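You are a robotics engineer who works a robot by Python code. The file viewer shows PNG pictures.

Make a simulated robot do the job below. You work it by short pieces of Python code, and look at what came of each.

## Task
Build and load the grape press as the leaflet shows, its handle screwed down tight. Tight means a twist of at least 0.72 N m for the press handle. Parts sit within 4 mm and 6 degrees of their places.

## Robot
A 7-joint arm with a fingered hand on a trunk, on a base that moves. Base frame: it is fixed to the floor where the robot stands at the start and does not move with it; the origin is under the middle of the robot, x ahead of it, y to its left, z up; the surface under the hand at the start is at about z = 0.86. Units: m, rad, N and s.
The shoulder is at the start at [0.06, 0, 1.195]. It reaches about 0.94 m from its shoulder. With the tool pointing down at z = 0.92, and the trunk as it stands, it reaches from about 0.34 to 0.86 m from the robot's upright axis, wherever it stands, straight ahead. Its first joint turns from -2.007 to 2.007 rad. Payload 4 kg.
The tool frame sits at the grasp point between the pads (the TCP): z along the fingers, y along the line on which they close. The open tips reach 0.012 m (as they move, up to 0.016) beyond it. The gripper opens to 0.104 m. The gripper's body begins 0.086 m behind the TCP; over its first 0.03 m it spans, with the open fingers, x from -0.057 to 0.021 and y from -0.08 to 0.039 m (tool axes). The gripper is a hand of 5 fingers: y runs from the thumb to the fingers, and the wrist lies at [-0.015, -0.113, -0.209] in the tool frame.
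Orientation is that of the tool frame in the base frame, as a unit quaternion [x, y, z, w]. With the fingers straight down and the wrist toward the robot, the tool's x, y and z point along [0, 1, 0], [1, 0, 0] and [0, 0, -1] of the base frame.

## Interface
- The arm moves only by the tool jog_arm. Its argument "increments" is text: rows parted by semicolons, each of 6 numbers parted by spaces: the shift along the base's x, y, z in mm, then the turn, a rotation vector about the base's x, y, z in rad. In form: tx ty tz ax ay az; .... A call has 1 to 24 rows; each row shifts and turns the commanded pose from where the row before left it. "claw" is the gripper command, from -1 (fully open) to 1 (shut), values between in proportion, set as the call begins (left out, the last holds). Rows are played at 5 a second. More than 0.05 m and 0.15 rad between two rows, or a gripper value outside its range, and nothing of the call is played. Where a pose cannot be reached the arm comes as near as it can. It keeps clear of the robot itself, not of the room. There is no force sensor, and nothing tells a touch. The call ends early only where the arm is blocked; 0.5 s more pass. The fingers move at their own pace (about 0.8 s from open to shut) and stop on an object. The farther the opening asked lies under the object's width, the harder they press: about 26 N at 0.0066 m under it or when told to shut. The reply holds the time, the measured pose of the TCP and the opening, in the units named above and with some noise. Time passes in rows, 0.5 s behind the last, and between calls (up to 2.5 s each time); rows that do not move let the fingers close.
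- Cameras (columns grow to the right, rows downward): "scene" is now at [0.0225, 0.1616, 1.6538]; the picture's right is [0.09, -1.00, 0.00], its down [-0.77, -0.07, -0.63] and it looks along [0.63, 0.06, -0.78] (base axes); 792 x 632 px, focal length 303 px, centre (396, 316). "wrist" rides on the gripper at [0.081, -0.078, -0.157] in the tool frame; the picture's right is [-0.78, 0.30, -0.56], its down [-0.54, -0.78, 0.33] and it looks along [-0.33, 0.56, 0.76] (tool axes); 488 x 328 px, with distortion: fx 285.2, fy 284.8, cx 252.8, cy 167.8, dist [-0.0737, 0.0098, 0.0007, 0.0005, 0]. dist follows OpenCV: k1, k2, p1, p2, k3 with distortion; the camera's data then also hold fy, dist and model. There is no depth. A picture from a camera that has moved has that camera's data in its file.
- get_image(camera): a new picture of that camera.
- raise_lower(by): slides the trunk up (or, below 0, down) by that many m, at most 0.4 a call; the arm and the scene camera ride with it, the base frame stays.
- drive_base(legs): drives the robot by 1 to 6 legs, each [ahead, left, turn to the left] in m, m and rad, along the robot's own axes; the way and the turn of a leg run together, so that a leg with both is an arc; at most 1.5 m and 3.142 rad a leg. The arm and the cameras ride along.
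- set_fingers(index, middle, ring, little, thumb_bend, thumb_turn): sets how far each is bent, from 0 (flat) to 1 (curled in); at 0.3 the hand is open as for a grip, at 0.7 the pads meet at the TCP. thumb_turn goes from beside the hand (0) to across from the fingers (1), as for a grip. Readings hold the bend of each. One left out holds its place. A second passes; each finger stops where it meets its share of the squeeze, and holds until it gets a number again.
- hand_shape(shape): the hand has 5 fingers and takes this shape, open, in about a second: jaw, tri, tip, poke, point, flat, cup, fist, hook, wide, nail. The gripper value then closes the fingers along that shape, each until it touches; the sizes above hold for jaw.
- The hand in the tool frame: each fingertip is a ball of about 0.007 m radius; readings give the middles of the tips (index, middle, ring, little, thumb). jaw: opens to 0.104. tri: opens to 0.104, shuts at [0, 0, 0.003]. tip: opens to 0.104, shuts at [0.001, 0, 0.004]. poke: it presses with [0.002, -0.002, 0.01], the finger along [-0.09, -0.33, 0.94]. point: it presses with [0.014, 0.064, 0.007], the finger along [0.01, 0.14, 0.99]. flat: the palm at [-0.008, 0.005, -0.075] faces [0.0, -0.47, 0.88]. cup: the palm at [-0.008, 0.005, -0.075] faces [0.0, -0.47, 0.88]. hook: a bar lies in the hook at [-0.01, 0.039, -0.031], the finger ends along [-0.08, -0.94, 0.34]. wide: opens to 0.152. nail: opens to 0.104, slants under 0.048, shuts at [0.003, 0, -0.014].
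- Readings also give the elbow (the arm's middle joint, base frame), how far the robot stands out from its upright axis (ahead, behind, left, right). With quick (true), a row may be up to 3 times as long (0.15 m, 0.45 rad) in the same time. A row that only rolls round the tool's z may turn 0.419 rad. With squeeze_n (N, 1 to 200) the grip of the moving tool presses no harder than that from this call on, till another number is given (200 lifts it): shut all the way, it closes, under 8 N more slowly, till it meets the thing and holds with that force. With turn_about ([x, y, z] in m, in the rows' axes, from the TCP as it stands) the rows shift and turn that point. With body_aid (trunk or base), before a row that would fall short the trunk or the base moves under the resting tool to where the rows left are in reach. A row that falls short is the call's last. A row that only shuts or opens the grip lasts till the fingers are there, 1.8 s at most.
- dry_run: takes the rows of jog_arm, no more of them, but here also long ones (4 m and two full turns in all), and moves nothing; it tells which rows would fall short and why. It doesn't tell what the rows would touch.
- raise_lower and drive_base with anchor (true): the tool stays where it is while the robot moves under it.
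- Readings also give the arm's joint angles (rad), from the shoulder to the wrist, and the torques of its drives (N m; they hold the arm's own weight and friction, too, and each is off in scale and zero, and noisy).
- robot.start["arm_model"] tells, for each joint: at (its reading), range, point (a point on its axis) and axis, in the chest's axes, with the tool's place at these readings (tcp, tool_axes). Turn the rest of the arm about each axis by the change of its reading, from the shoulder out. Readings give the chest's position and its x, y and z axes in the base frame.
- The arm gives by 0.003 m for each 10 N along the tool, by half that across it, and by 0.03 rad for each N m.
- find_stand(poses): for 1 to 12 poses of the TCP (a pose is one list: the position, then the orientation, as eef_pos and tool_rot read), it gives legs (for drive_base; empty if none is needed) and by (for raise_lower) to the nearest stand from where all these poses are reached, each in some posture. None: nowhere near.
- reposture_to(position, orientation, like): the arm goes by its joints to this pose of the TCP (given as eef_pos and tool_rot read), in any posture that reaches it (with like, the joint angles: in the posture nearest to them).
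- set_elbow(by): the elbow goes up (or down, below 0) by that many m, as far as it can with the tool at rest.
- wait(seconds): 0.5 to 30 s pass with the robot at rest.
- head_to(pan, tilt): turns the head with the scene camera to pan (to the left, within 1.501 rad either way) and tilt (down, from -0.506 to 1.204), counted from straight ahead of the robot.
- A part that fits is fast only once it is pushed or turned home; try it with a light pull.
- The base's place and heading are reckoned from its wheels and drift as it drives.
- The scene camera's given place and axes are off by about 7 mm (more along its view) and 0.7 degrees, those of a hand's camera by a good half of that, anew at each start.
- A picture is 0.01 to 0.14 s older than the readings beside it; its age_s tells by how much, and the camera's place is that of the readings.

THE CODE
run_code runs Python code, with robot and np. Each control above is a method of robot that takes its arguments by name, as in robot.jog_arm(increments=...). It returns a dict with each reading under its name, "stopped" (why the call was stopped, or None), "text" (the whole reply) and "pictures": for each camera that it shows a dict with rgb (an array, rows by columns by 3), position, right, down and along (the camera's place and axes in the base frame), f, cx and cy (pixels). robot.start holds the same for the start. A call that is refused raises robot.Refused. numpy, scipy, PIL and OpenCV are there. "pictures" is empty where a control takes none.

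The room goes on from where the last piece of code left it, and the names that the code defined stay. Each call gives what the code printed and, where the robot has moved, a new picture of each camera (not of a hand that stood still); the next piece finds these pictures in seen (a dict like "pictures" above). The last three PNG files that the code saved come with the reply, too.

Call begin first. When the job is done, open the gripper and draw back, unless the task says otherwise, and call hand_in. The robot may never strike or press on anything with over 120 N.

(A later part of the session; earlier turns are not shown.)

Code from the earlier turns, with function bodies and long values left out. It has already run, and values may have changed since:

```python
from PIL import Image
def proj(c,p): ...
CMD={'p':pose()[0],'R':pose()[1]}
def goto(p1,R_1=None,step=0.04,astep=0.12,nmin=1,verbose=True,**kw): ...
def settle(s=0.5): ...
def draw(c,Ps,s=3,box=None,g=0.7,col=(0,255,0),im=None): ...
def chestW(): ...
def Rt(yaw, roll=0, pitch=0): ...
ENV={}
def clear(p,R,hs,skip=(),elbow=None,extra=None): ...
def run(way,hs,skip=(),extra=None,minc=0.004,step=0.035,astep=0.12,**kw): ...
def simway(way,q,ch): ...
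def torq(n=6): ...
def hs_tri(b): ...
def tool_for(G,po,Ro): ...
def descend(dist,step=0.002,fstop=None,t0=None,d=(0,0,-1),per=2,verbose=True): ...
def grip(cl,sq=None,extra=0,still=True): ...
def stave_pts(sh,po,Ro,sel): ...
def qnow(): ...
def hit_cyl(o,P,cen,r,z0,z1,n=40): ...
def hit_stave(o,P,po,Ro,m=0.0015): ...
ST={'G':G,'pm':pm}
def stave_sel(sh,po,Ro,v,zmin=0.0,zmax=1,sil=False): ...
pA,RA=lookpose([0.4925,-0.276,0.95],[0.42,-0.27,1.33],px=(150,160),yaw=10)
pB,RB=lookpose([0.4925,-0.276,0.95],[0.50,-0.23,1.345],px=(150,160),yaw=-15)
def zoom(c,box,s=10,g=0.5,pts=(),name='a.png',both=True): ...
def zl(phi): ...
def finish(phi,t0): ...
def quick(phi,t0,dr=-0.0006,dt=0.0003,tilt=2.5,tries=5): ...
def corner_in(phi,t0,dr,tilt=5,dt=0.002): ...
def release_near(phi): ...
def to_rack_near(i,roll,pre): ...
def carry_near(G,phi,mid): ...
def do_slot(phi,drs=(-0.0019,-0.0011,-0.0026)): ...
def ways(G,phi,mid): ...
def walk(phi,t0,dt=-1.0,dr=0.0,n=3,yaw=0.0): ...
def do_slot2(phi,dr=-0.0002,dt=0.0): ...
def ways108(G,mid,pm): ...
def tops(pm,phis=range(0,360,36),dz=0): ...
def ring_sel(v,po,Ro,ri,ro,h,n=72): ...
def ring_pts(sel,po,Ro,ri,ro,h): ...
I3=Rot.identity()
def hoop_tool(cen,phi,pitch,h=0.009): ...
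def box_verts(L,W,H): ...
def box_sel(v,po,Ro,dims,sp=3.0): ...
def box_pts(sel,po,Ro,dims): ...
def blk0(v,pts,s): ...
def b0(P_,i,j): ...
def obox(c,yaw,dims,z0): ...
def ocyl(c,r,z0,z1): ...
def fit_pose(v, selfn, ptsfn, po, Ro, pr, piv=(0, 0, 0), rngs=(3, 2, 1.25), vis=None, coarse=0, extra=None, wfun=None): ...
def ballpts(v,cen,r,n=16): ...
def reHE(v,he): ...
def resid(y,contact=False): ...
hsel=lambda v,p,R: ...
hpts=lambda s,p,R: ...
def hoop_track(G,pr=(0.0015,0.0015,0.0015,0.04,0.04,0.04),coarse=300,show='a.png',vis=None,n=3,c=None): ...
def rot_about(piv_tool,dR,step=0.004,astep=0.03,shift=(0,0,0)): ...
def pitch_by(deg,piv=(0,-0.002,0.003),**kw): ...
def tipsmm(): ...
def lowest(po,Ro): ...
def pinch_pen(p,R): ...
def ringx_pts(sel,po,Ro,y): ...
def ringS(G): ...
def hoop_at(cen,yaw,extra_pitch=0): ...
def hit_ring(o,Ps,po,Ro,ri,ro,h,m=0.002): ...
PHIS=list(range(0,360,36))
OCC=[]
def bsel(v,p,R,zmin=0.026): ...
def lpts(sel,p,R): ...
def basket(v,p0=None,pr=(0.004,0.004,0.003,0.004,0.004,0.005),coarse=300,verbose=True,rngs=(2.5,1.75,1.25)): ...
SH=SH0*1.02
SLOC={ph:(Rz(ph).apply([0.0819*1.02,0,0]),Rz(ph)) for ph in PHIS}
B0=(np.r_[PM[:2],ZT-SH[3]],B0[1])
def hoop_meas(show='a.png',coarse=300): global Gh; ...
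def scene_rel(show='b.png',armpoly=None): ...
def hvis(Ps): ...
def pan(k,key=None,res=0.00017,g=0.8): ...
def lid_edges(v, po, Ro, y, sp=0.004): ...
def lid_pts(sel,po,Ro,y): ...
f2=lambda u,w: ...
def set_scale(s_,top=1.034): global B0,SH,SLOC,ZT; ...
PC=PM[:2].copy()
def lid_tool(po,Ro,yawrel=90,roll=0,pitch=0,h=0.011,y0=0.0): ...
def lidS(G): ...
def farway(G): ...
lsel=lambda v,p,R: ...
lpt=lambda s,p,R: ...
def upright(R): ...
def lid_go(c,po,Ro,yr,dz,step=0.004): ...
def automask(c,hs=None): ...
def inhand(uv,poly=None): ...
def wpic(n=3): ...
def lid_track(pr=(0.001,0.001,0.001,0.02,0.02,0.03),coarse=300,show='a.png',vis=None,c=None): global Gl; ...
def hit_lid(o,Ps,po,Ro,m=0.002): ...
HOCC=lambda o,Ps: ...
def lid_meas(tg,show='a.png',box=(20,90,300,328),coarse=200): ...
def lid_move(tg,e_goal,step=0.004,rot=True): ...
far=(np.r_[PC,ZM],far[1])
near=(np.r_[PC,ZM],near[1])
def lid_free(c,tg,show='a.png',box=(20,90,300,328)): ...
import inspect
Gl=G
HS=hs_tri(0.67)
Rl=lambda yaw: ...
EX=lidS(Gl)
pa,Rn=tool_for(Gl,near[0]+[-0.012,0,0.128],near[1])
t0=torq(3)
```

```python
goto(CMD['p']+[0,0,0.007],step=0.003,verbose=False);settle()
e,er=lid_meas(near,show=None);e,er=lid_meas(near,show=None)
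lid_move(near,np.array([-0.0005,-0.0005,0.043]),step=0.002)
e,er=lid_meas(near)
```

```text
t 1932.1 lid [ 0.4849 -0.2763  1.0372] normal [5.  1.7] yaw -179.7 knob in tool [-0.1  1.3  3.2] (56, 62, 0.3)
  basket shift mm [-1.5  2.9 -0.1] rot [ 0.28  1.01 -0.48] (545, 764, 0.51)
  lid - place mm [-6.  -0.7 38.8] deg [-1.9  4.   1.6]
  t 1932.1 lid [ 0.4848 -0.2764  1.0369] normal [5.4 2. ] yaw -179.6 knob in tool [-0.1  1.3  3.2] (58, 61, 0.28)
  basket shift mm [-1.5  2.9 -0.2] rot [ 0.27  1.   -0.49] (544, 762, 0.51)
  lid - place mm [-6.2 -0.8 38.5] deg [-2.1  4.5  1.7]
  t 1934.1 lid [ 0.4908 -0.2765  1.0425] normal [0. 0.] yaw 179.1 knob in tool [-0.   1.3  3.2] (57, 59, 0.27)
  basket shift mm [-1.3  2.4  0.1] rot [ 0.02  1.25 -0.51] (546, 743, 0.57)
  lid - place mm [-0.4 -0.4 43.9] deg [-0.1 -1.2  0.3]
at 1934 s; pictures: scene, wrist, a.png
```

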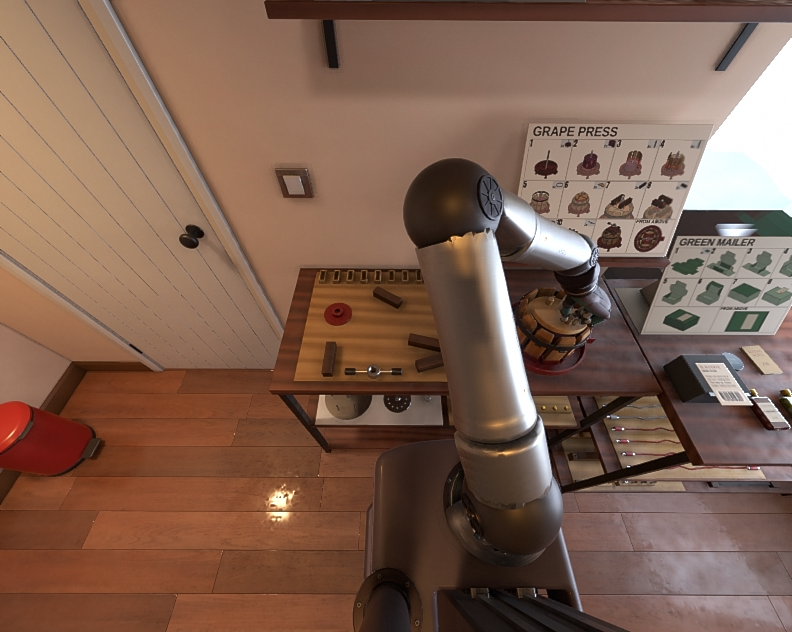

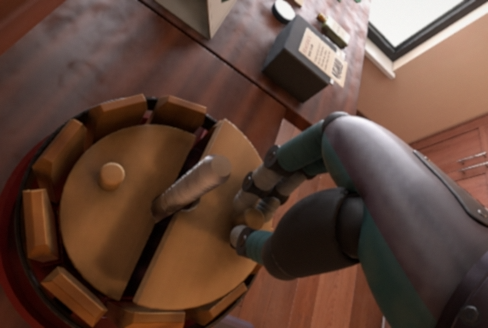

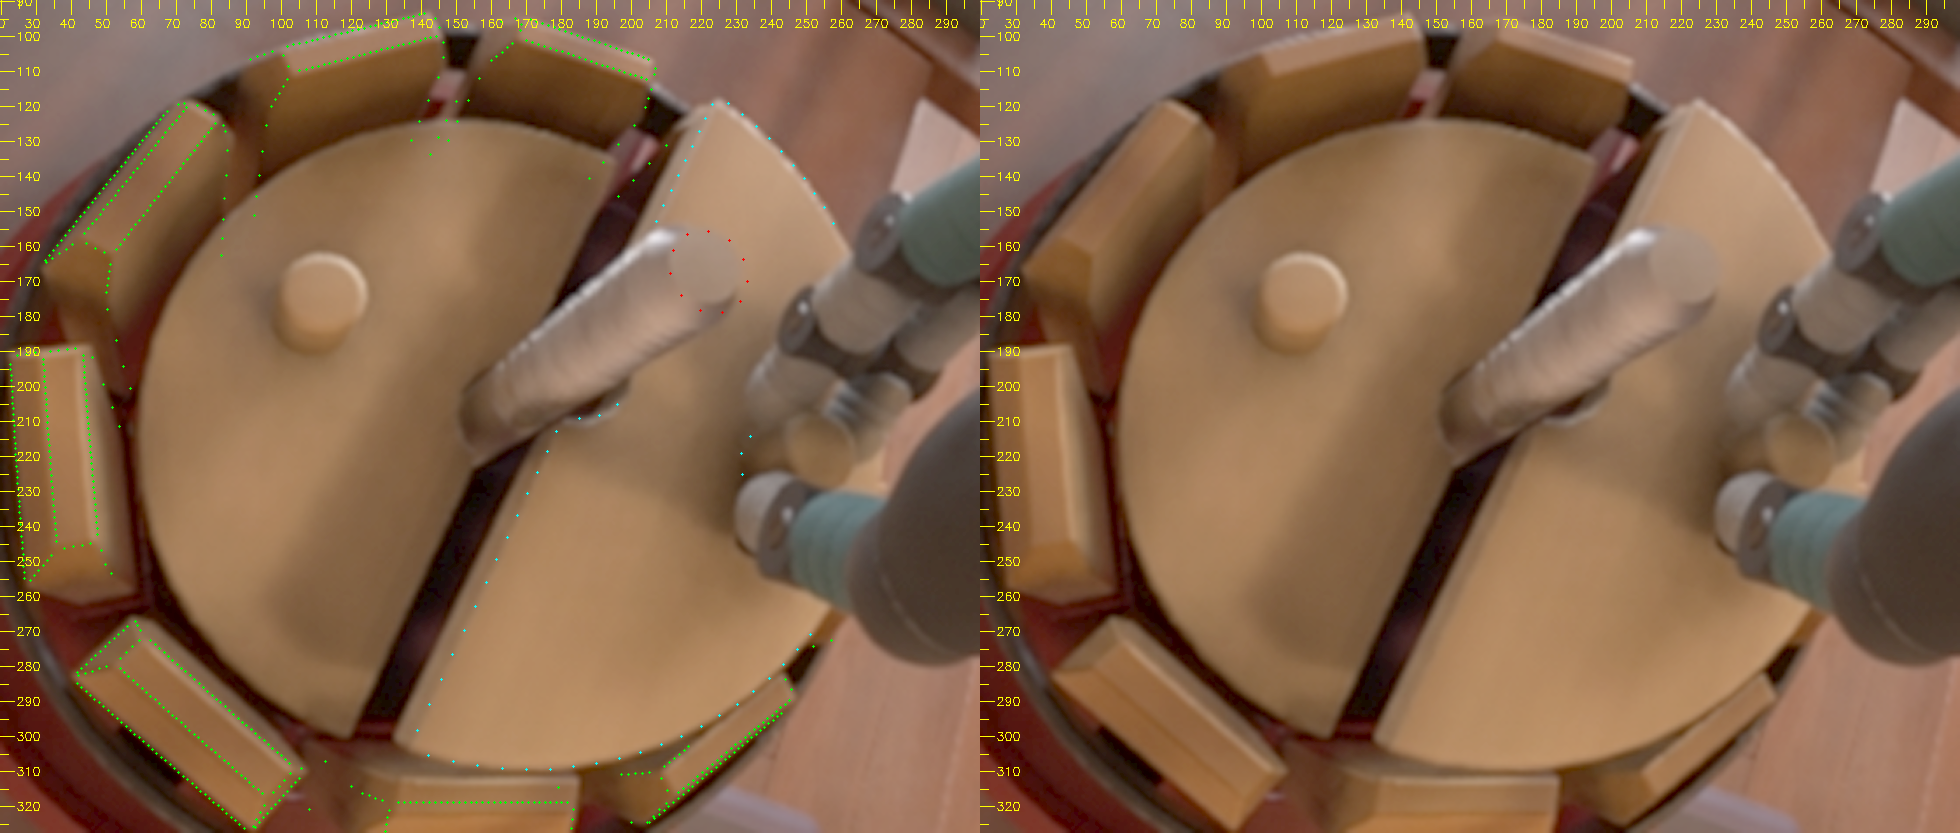

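```python
pn,Rn=tool_for(Gl,near[0],near[1])
print({k:(round(v[0]*1000),str(v[1])) for k,v in clear(pn,Rn,HS).items() if v[0]<0.03})
t0=torq(3)
o=descend(0.021,0.003,2.5,t0);settle()
e,er=lid_meas(near)
```

```text
{'rod': (18, 'palm'), 'mash': (14, 'middle'), 'hoop': (29, 'middle'), 'st144': (23, 'thumb'), 'st180': (14, 'ring'), 'st216': (7, 'middle'), 'st252': (24, 'index'), 'lidF': (30, 'index')}
descent (mm,F,dz): [(3.0, 0.3, np.float64(0.2)), (6.0, -0.2, np.float64(2.0)), (9.0, -0.4, np.float64(1.8)), (12.0, -0.1, np.float64(2.2)), (15.0, 0.4, np.float64(0.9)), (18.0, 0.2, np.float64(1.2)), (21.0, 0.0, np.float64(2.8))]
  t 1941.1 lid [ 0.4914 -0.2774  1.0198] normal [ 0.7 -1.1] yaw 179.3 knob in tool [0.1 1.5 3.3] (52, 52, 0.28)
  basket shift mm [-0.9  2.  -1.8] rot [ 0.16  1.83 -0.47] (655, 914, 0.53)
  lid - place mm [-0.2 -0.9 23.1] deg [ 0.9 -1.1  0.4]
at 1941 s; pictures: scene, wrist, a.png
```

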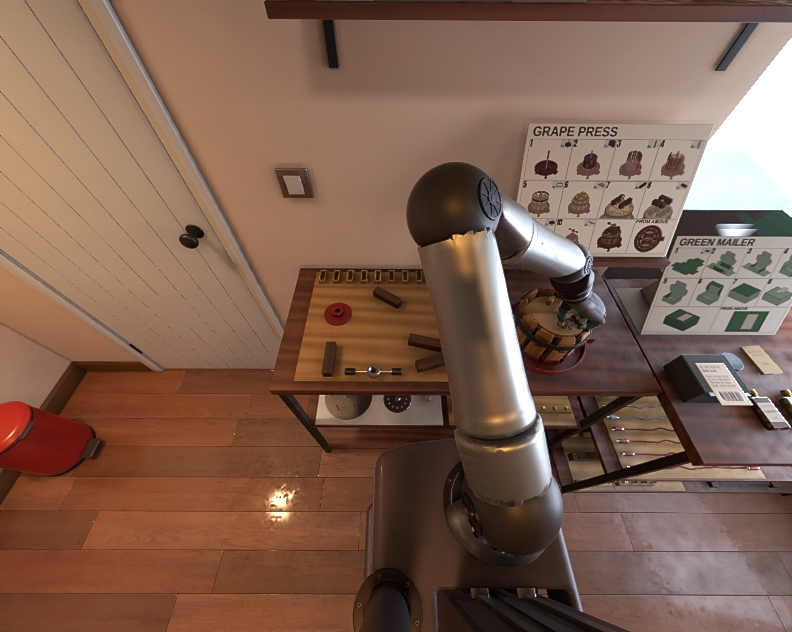

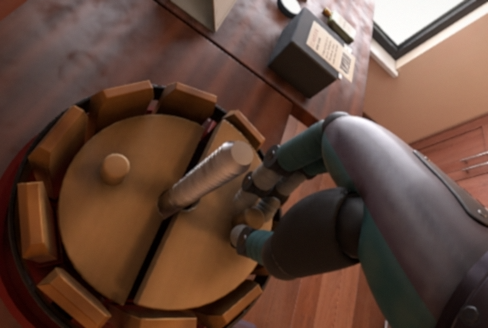

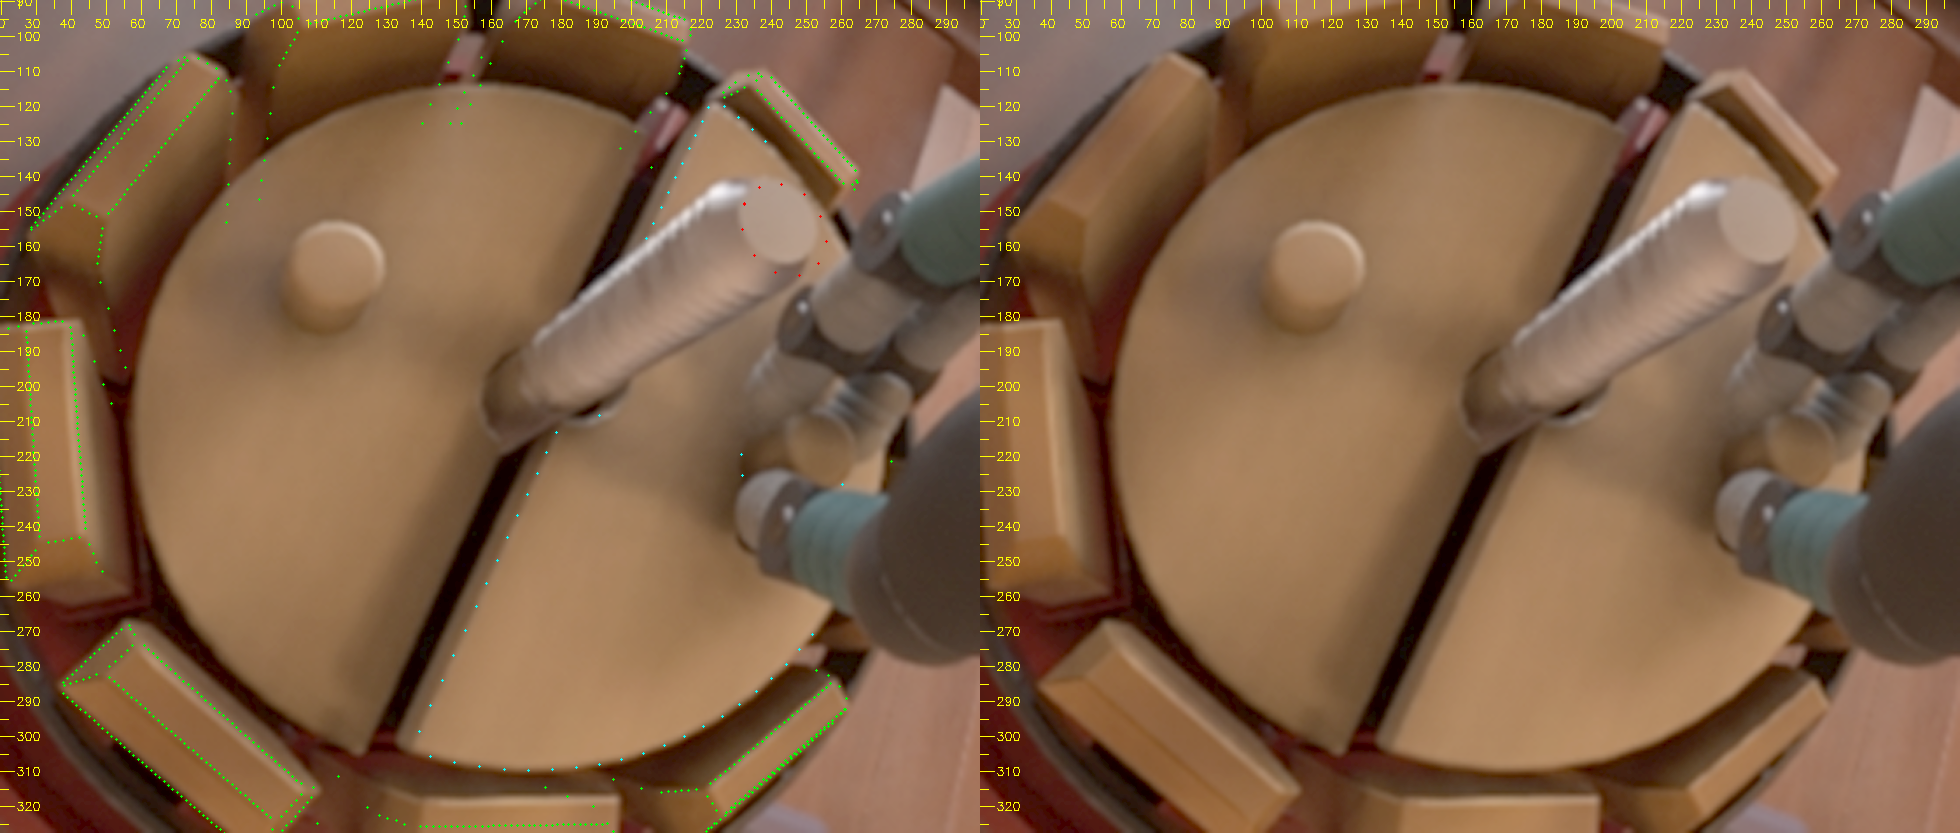

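```python
goto(CMD['p']+[-0.0005,0.0008,-0.003],step=0.002,verbose=False);settle()
t0=torq(3)
o=descend(0.012,0.003,2.5,t0);settle()
e,er=lid_meas(near,show=None)
if o[-1][1]<2.5:
    o=descend(0.010,0.001,2.0,t0,per=1);settle()
    e,er=lid_meas(near)
```

```text
descent (mm,F,dz): [(3.0, 0.7, np.float64(2.4)), (6.0, 1.1, np.float64(1.6)), (9.0, 0.5, np.float64(0.8)), (12.0, 0.9, np.float64(1.7))]
  t 1947.5 lid [ 0.4912 -0.2747  1.0061] normal [ 0.7 -1.7] yaw 178.9 knob in tool [0.1 1.7 3.3] (53, 53, 0.3)
  basket shift mm [-0.5  3.7  0.6] rot [ 0.08  1.7  -0.61] (652, 953, 0.57)
  lid - place mm [-0.7  0.1  7. ] deg [ 1.6 -1.   0.2]
descent (mm,F,dz): [(1.0, 0.2, np.float64(1.2)), (2.0, 0.9, np.float64(0.9)), (3.0, 1.0, np.float64(1.4)), (4.0, 1.4, np.float64(0.9)), (5.0, 0.6, np.float64(1.8)), (6.0, 1.2, np.float64(2.7)), (7.0, 3.9, np.float64(3.6))]
  t 1951.1 lid [ 0.4932 -0.2757  1.0003] normal [ 1.  -0.1] yaw 177.8 knob in tool [0.9 0.6 3.1] (40, 53, 0.45)
  basket shift mm [ 0.3  2.1 -0.1] rot [ 0.02  1.58 -0.57] (637, 964, 0.57)
  lid - place mm [0.4 0.6 1.9] deg [ 0.1 -0.5 -1. ]
at 1951 s; pictures: scene, wrist, a.png
```

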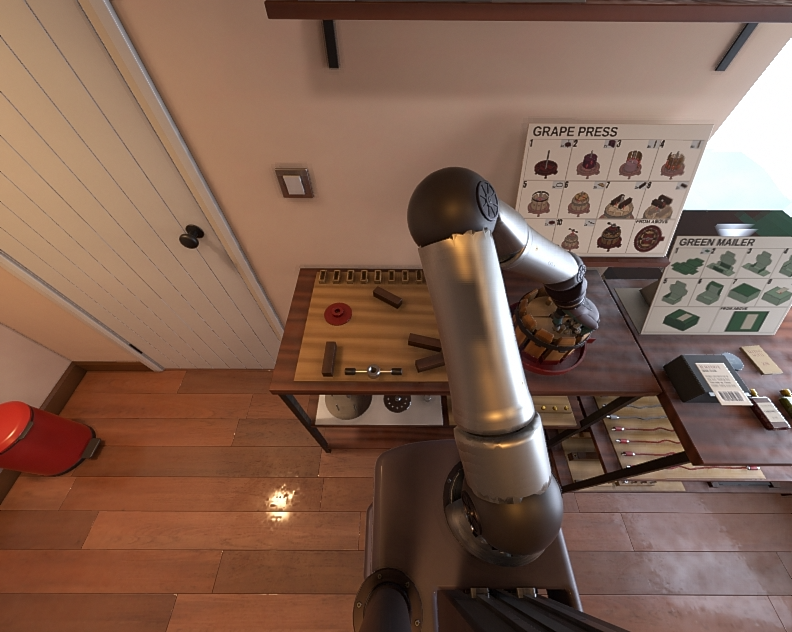

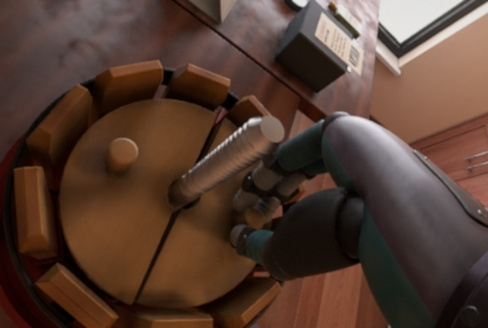

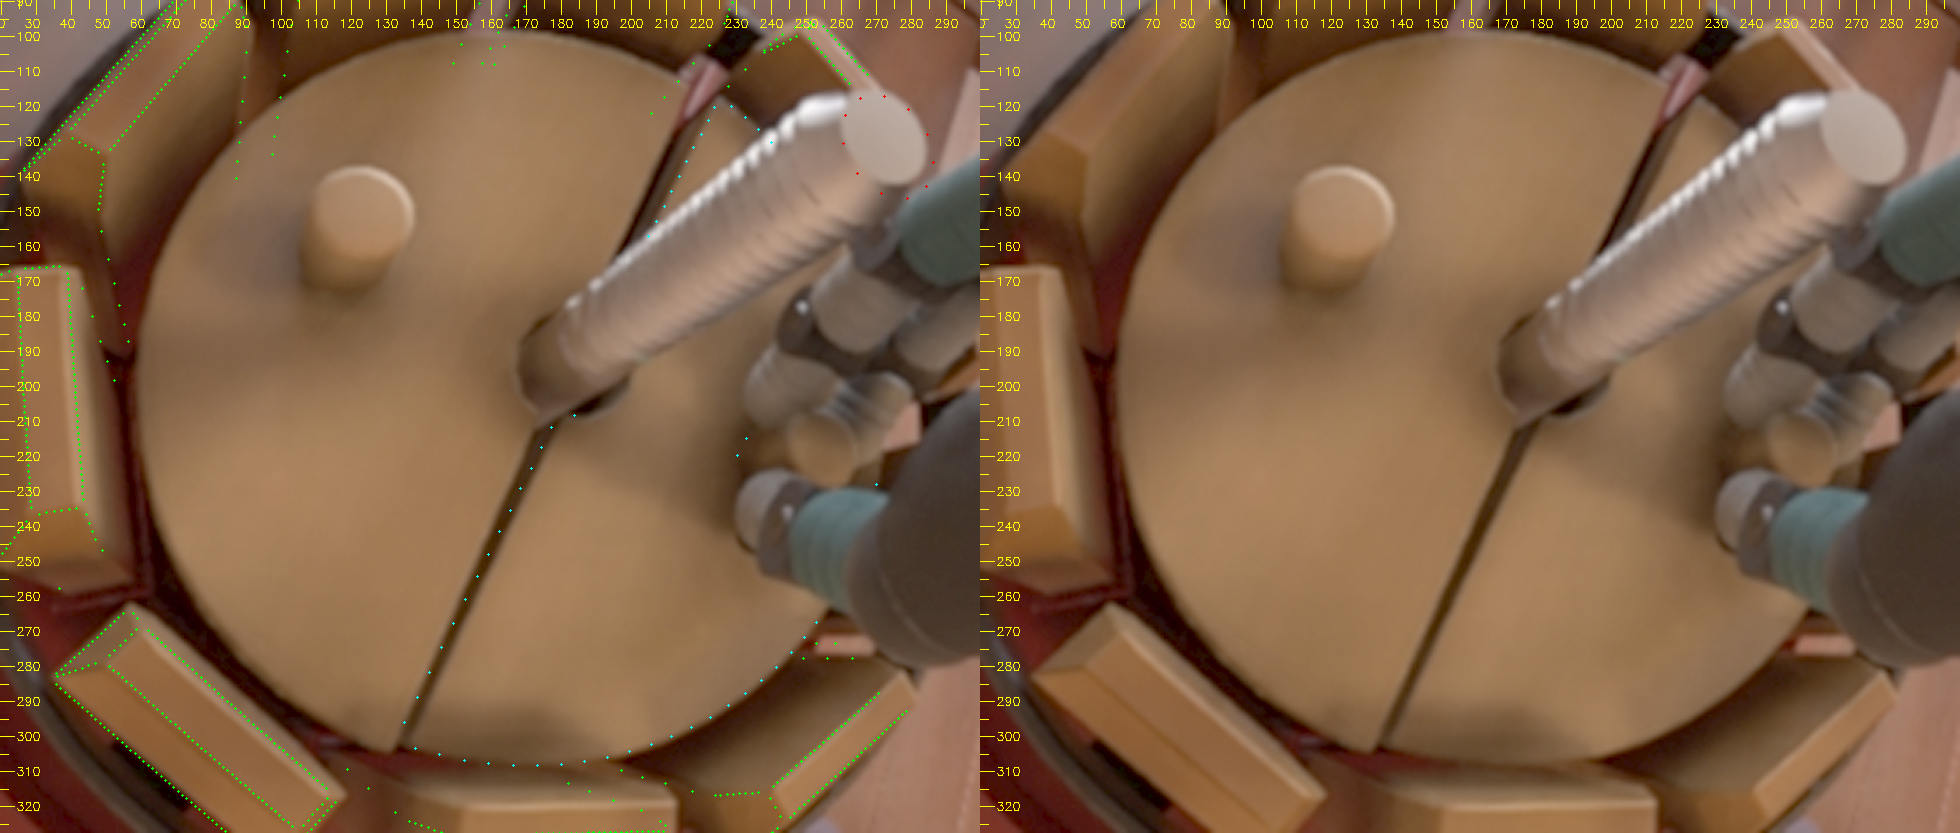

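```python
goto(CMD['p']+[0,0,0.001],verbose=False)
grip(0.62)
goto(CMD['p']+[-0.001,0,0.03],step=0.004,verbose=False)
goto(CMD['p']+[-0.006,0,0.05],step=0.008,verbose=False);settle()
OCC[:]=[HOCC] if False else OCC[:1]
c=wpic(4)
po,Ro=lid_free(c,near)
pf,Rf=lid_free(c,far,show=None)
```

```text
grip w 0.0195 [0.62, 0.62, 0.95, 0.96, 0.63, 1.0] [[9.5, 15.8, 4.5], [-9.4, 17.0, 4.2], [-25.3, -6.9, -54.7], [-35.6, -8.8, -61.5], [0.6, -18.6, 2.9]]
  basket shift mm [-1.6  2.2 -1.6] rot [-0.38  0.95 -0.12] (573, 741, 0.54)
  lid - place [-0.1  0.3  3.3] [ 0.3  0.5 -0.4] (99, 100, 0.28)
  basket shift mm [-1.6  2.2 -1.6] rot [-0.38  0.94 -0.12] (576, 745, 0.54)
  lid - place [-0.2  2.4  3.9] [ 0.  -0.2  1.1] (96, 96, 0.23)
at 1959 s; pictures: scene, wrist, a.png
```

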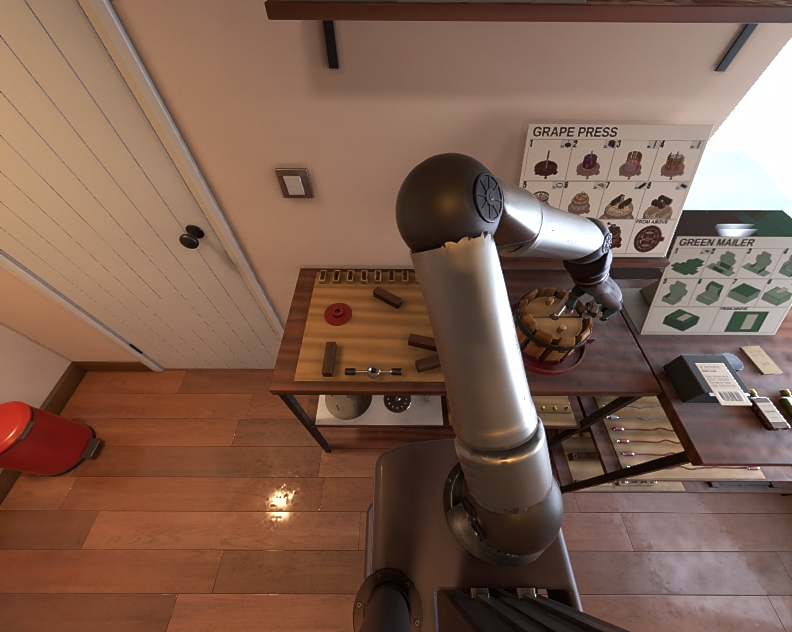

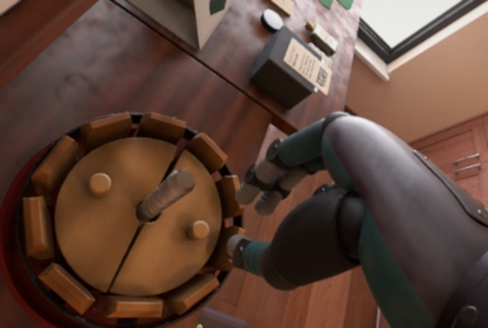

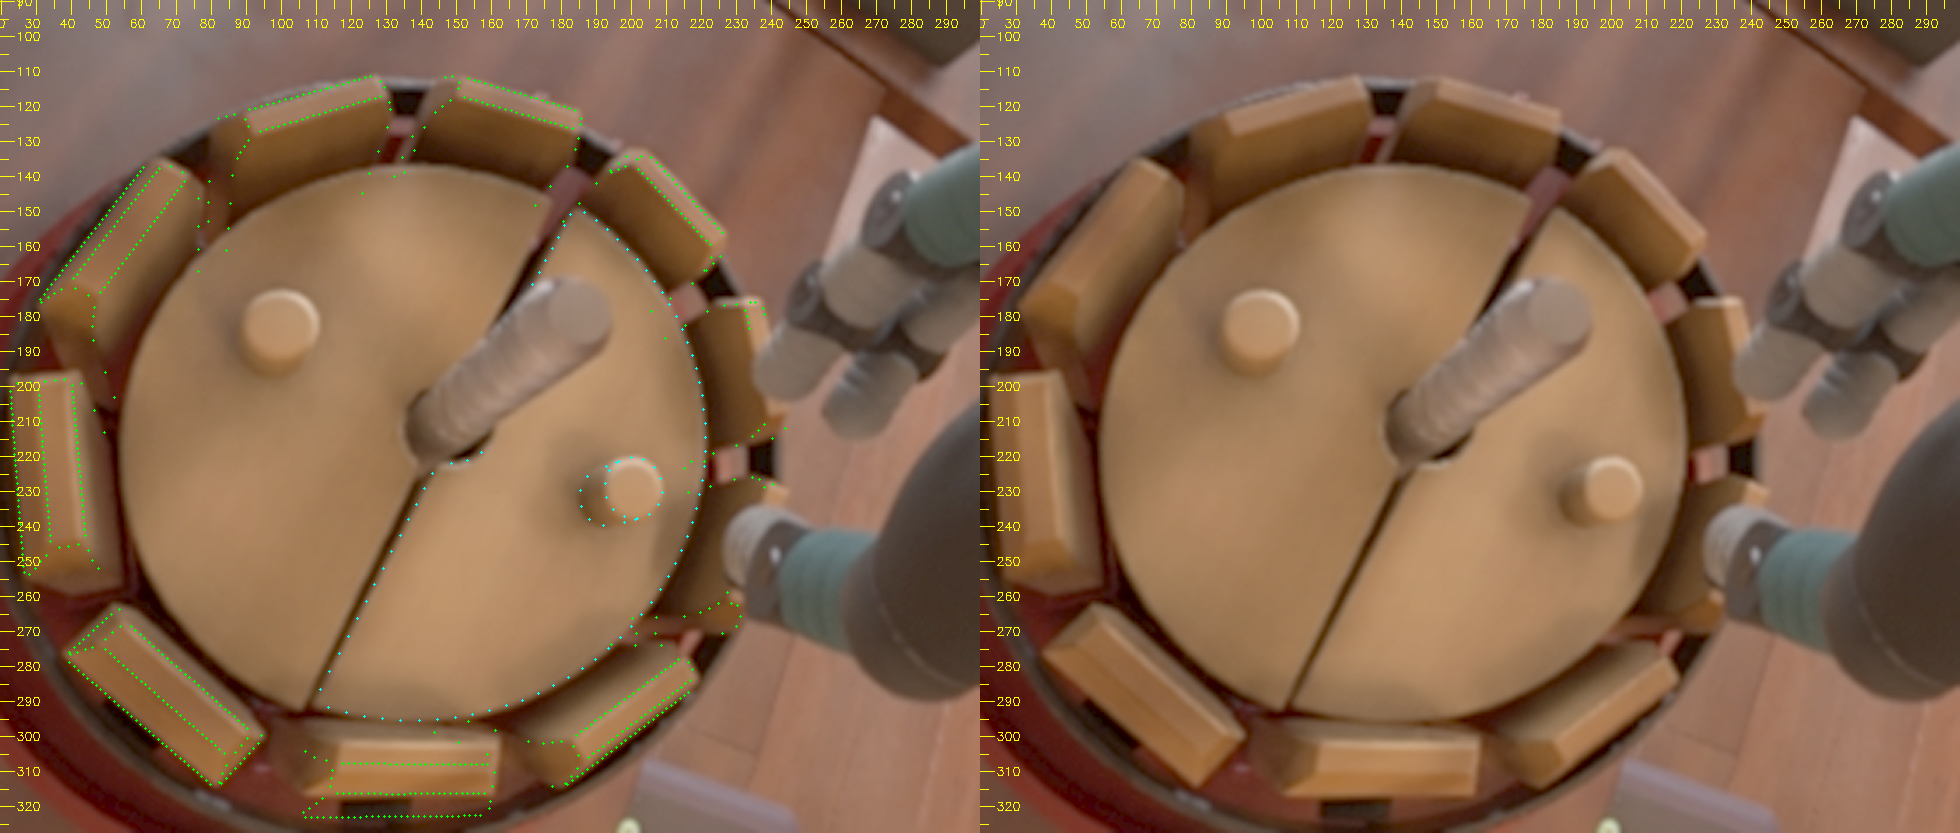

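```python
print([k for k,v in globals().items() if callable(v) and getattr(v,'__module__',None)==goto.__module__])
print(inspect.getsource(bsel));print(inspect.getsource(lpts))
print(SLOC[108], B0)
print(pA,RA.as_rotvec(),pB,RB.as_rotvec())
```

```text
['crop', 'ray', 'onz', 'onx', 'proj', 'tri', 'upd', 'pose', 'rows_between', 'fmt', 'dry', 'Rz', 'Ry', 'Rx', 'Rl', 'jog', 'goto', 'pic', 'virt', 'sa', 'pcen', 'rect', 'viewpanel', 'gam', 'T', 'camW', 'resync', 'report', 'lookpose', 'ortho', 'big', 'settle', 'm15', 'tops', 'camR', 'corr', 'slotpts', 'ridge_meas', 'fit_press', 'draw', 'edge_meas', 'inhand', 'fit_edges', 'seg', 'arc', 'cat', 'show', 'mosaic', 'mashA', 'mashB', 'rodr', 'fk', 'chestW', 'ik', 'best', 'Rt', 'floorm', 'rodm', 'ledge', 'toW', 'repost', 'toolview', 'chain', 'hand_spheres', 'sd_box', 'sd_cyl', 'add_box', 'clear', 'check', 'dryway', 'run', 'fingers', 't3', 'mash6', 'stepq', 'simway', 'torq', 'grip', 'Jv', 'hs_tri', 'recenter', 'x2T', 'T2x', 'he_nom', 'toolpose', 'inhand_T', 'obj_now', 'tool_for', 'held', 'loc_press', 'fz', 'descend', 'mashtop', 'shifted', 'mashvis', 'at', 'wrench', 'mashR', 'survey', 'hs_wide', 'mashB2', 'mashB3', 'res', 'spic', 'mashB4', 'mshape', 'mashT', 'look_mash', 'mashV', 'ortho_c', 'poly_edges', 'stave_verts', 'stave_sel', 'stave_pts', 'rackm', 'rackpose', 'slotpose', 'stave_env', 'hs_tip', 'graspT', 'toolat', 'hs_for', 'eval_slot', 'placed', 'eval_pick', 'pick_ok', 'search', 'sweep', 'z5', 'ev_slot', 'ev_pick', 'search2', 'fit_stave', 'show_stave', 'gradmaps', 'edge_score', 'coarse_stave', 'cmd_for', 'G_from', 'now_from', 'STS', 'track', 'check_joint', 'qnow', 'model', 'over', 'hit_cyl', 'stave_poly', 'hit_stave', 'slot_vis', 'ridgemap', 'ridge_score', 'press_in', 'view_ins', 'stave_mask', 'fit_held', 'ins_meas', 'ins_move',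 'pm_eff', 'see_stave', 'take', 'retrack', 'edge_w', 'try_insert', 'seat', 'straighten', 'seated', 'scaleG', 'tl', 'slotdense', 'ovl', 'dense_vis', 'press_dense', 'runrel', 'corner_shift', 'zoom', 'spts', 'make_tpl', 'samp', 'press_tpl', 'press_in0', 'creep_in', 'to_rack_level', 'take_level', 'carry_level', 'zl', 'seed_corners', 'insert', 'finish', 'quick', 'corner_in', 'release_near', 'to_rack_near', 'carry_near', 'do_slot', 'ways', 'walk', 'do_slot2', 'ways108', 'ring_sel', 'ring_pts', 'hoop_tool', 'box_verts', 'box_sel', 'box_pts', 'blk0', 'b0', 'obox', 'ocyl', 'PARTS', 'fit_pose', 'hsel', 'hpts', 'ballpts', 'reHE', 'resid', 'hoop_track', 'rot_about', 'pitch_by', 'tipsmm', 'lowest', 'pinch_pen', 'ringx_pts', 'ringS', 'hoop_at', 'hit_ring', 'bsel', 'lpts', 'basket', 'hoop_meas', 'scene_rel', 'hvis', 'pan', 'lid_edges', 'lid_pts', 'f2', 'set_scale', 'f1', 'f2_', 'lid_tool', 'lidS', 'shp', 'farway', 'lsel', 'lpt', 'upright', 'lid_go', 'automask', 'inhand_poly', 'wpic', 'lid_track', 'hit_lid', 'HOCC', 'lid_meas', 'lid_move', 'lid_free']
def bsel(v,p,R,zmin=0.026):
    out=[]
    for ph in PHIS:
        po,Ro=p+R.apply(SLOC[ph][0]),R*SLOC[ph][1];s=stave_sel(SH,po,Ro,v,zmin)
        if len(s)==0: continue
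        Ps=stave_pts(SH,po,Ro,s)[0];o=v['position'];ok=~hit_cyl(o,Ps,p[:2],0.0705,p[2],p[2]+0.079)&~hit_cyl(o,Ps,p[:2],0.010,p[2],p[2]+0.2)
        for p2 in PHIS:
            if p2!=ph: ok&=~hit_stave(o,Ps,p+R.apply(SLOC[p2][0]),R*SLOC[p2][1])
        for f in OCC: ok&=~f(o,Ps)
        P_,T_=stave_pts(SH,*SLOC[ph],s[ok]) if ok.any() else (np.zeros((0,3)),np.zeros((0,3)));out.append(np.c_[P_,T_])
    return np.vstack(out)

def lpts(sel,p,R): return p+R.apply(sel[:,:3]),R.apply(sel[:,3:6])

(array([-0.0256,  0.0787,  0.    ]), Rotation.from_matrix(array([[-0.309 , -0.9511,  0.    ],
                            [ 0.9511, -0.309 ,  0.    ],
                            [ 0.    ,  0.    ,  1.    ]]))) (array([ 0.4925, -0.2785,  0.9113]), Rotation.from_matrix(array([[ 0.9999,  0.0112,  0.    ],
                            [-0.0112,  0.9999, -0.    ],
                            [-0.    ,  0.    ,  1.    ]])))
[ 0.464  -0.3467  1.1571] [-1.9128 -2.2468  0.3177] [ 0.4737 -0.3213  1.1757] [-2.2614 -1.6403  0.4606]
at 1959 s; pictures: none, as the robot has not moved
```

```python
print(SH)
def stave_lean(c,pb,Rb,phs=None,extra_occ=()):
    out={};PS=[]
    o=c['position']
    for ph in (phs or PHIS):
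        p0,R0s=pb+B0[1].apply(SLOC[ph][0]),B0[1]*SLOC[ph][1]
        p0=pb+[0,0,0.1]+Rb.apply(SLOC[ph][0]-[0,0,0.1]);R0s=Rb*SLOC[ph][1]
        def sel(v,p,R):
            s=stave_sel(SH,p,R,v,0.088)
            if len(s)==0: return np.zeros((0,6))
            Ps=stave_pts(SH,p,R,s)[0];ok=~hit_cyl(o,Ps,pb[:2],0.0705,0.95,1.012)&~hit_cyl(o,Ps,pb[:2],0.010,1.0,1.11)
            for p2 in PHIS:
                if p2!=ph: ok&=~hit_stave(o,Ps,pb+B0[1].apply(SLOC[p2][0]),B0[1]*SLOC[p2][1])
            for f in list(OCC)+list(extra_occ): ok&=~f(o,Ps)
            if not ok.any(): return np.zeros((0,6))
            return np.hstack(stave_pts(SH,np.zeros(3),I3,s[ok]))
        try:
            p,R,inf,Ps=fit_pose(c,sel,lpts,p0,R0s,(0.0002,0.0002,0.0002,0.025,0.025,0.02),piv=(0,0,0.006),coarse=400,rngs=(2.5,1.5))
            d=R0s.inv().apply(p+R.apply([0,0,0.123])-(p0+R0s.apply([0,0,0.123])))*1000
            print(ph,'top shift radial %.1f tangential %.1f'%(d[0],d[1]),'twist %.1f'%np.degrees((R0s.inv()*R).as_rotvec()[2]),inf);out[ph]=d;PS.append(Ps)
        except Exception as e: print(ph,'n/a',str(e)[:50])
    return out,np.vstack(PS)
o_,PS=stave_lean(c,ST['pb'],ST['Rb'])
zoom(c,(0,90,280,328),3.5,0.55,[(PS,(0,255,0))],name='a.png')
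```

```text
[0.0121 0.0397 0.1079 0.1232 0.0057 0.0323 0.0798 0.014  0.0065 0.0066]
0 top shift radial 0.0 tangential -1.0 twist -0.3 (81, 92, 0.48)
36 top shift radial 0.3 tangential -1.3 twist 0.0 (89, 101, 0.48)
72 top shift radial -0.1 tangential -0.6 twist 0.1 (120, 122, 0.41)
108 top shift radial -4.4 tangential 0.7 twist 0.2 (94, 98, 0.41)
144 top shift radial -0.1 tangential 0.7 twist 0.8 (62, 84, 0.36)
180 top shift radial 0.7 tangential 0.6 twist 0.4 (15, 16, 0.3)
216 top shift radial 0.0 tangential 1.4 twist 0.3 (15, 15, 0.47)
252 top shift radial 0.4 tangential 1.4 twist -0.0 (48, 51, 0.57)
288 top shift radial -0.3 tangential 0.1 twist -0.2 (52, 54, 0.51)
324 top shift radial -0.4 tangential -0.1 twist 0.5 (57, 60, 0.35)
at 1959 s; pictures: a.png
```

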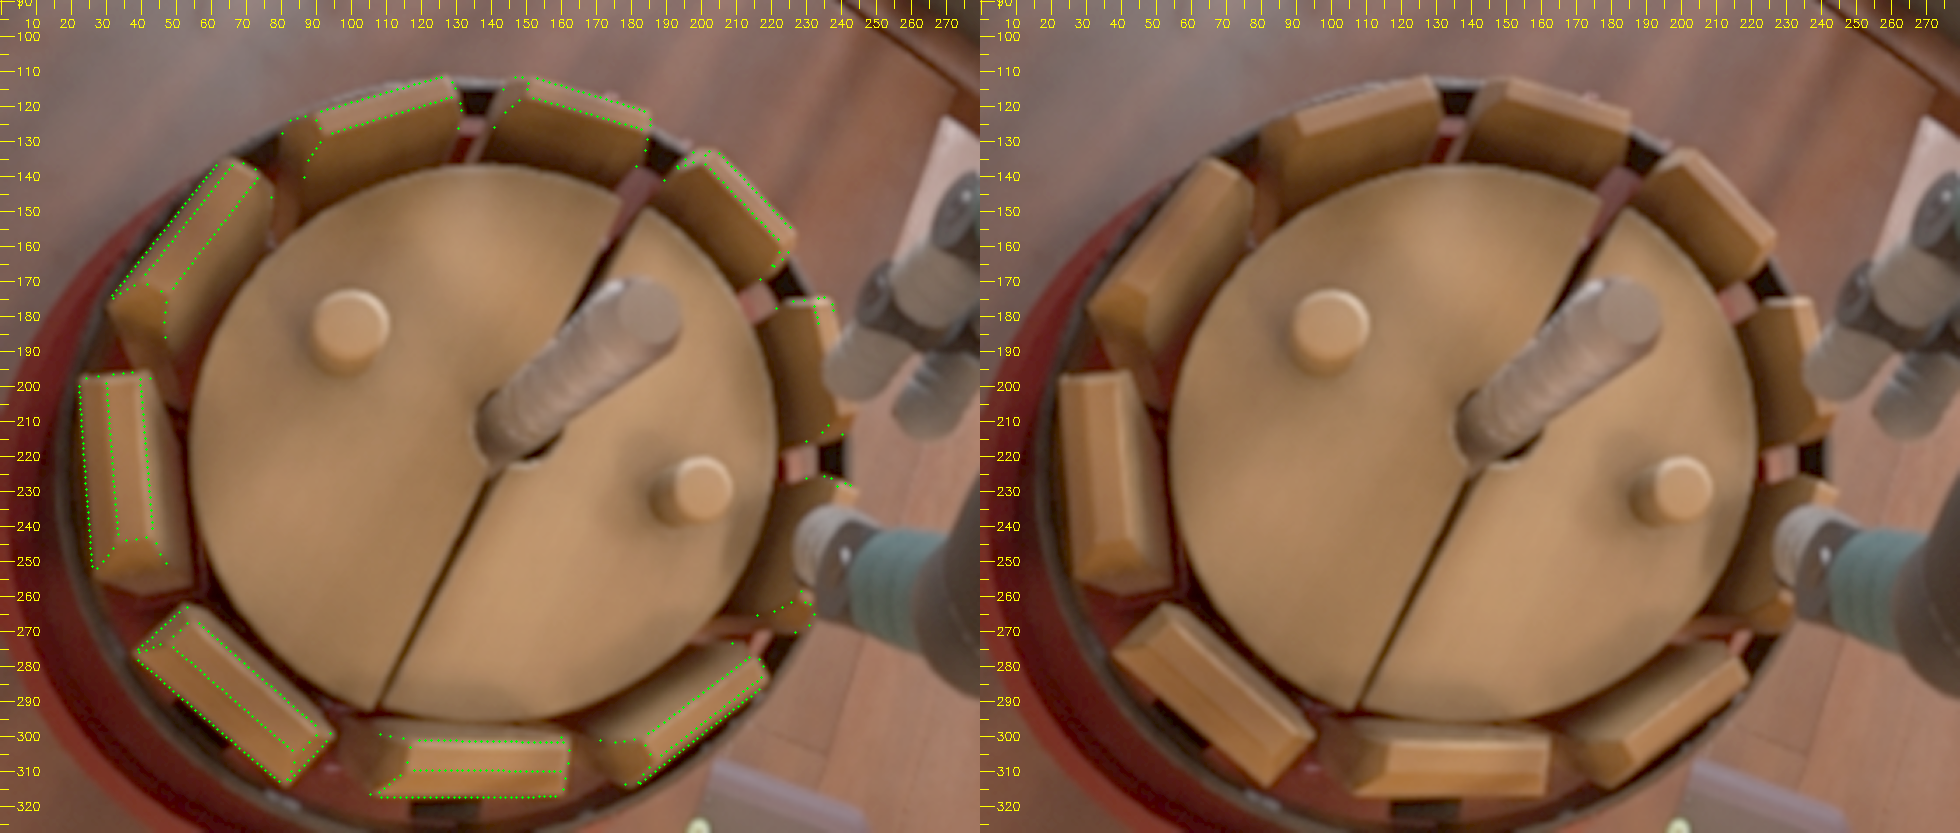

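```python
ENV['lidN']=ocyl(PC,0.0705,0.9985,1.012);ENV['knobN']=ocyl(np.array(PC[:2])+[-0.0445,0.0005],0.0075,1.01,1.031)
HS=hs_tri(0.62)
way=[([0.43,-0.25,1.13],CMD['R']),([0.44,-0.10,1.11],Rt(-80,0,-5)),([0.46,-0.075,0.99],Rt(-75,0,-10))]
o,q=simway([(CMD['p'],CMD['R'])]+way,qnow(),chestW());print('\n'.join(o))
run(way,HS,minc=0.008,step=0.025,astep=0.08);settle()
c=wpic(5);V108a=c
pb,Rb,Ps=basket(c,ST['pb'],pr=(0.003,0.003,0.002,0.003,0.003,0.004))
print(c['position'])
Image.fromarray(draw(c,Ps,3,None,g=0.6)).save('a.png')
```

```text
[0] amp 1.8 mg 0.75 q6min 0.65 e 0.000 q [-0.55  0.68 -1.26  1.9   0.22  0.69  0.96]
[1] amp 1.3 mg 0.56 q6min 0.63 e 0.000 q [-1.14  0.82 -1.4   2.09  0.17  0.64  1.19]
[2] amp 0.9 mg 0.55 q6min 0.39 e 0.000 q [-1.06  1.13 -1.1   2.08  0.32  0.39  1.34]
clearance: {} ik err 0.0000 margin 0.55 minq6 0.38 q [-1.05  1.11 -1.08  2.08  0.25  0.38  1.4 ]
 cmd [ 0.46  -0.075  0.99 ] err mm [-1.1  0.1  0.6] deg [-0.2 -0.1  0.2] w 0.0195 q [-1.07  1.13 -1.1   2.09  0.32  0.39  1.34]
  basket shift mm [-2.1  1.2 -2.1] rot [ 0.21  0.15 -0.54] (304, 394, 0.57)
[0.5087 0.0462 1.1294]
at 1962 s; pictures: scene, wrist, a.png
```

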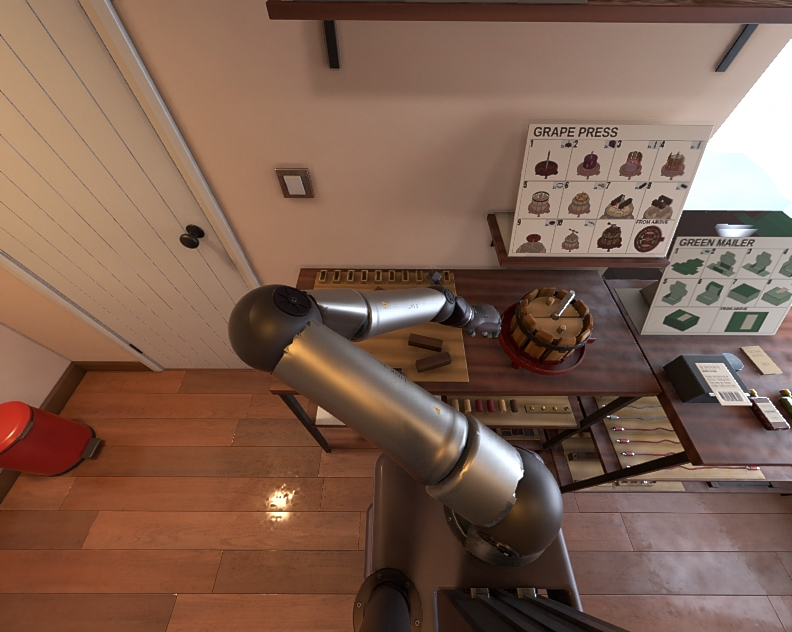

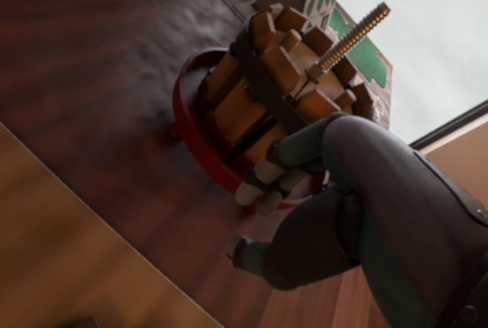

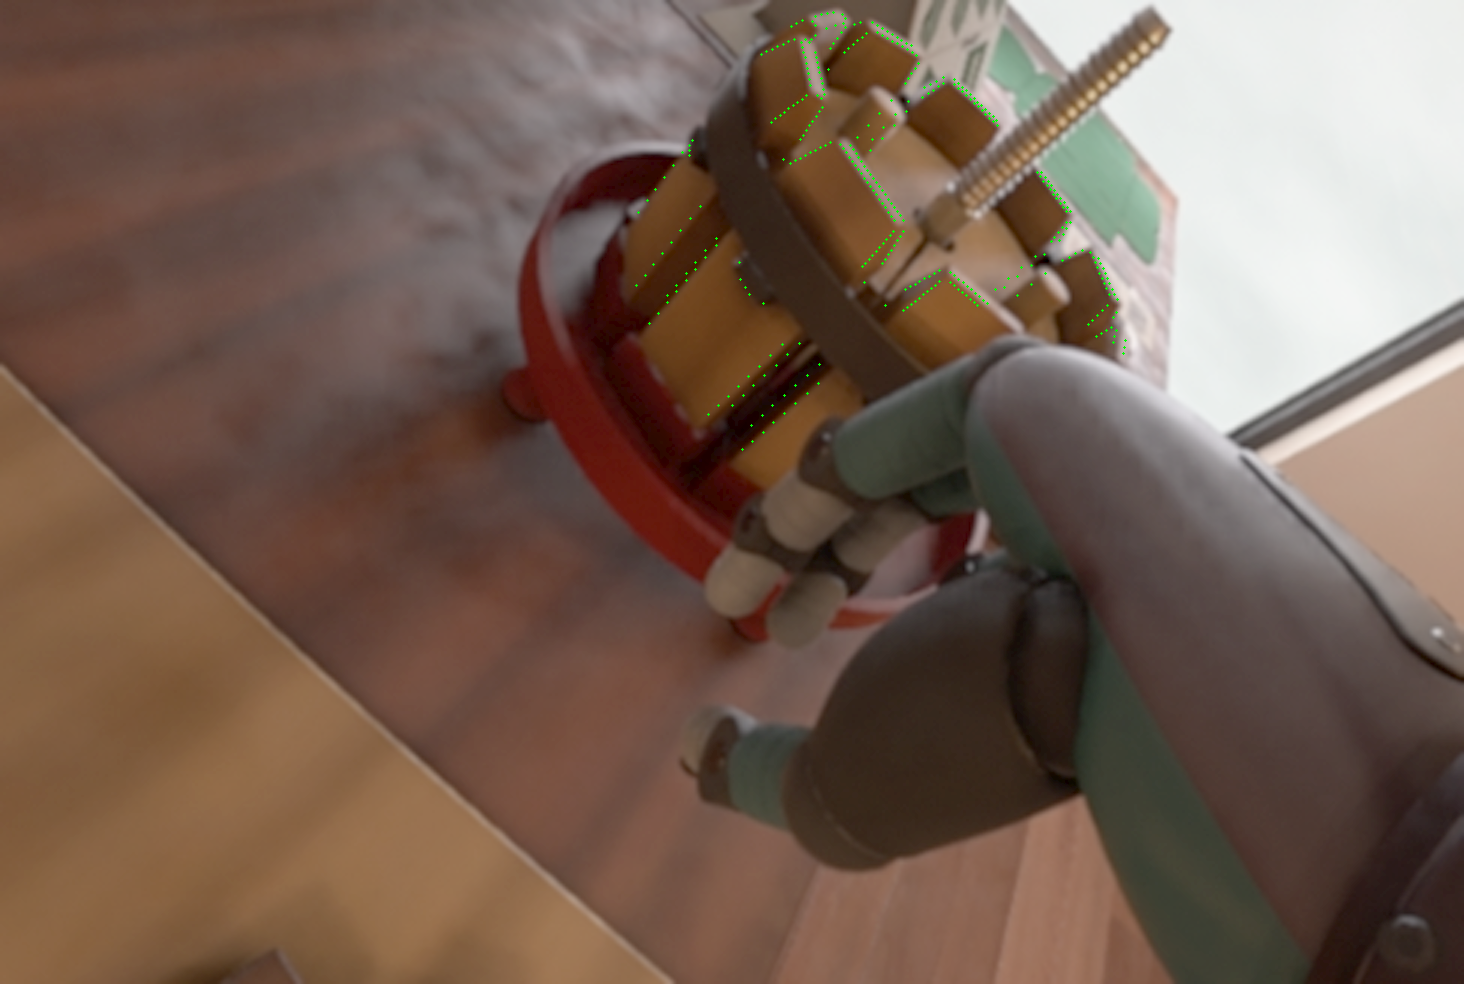

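```python
way=[([0.385,-0.11,0.965],Rt(-68,0,-10))]
o,q=simway([(CMD['p'],CMD['R'])]+way,qnow(),chestW());print('\n'.join(o))
run(way,HS,minc=0.008,step=0.025,astep=0.08);settle()
c=wpic(6);V108b=c
pb,Rb,Ps=basket(c,ST['pb'],pr=(0.003,0.003,0.002,0.003,0.003,0.004))
print(c['position'])
u=proj(c,np.array([[0.467,-0.2,0.98]]))[0];print(u)
zoom(c,(int(u[0])-95,max(0,int(u[1])-90),int(u[0])+95,max(0,int(u[1])-90)+180),5,0.5,[(Ps,(0,255,0))],name='a.png')
```

```text
[0] amp 1.5 mg 0.29 q6min -0.04 e 0.000 q [-0.98  1.08 -0.97  2.36  0.31 -0.04  1.26]
clearance: {} ik err 0.0000 margin 0.29 minq6 -0.04 q [-0.98  1.08 -0.96  2.36  0.33 -0.04  1.24]
 cmd [ 0.385 -0.11   0.965] err mm [-0.5  1.5  1.7] deg [-0.4  0.1 -0.1] w 0.0195 q [-1.    1.08 -0.98  2.36  0.32 -0.02  1.26]
  basket shift mm [-2.  -1.1 -0.3] rot [ 0.57  0.2  -0.33] (285, 580, 0.6)
[0.421  0.016  1.1049]
[247.3192  80.9901]
at 1964 s; pictures: scene, wrist, a.png
```

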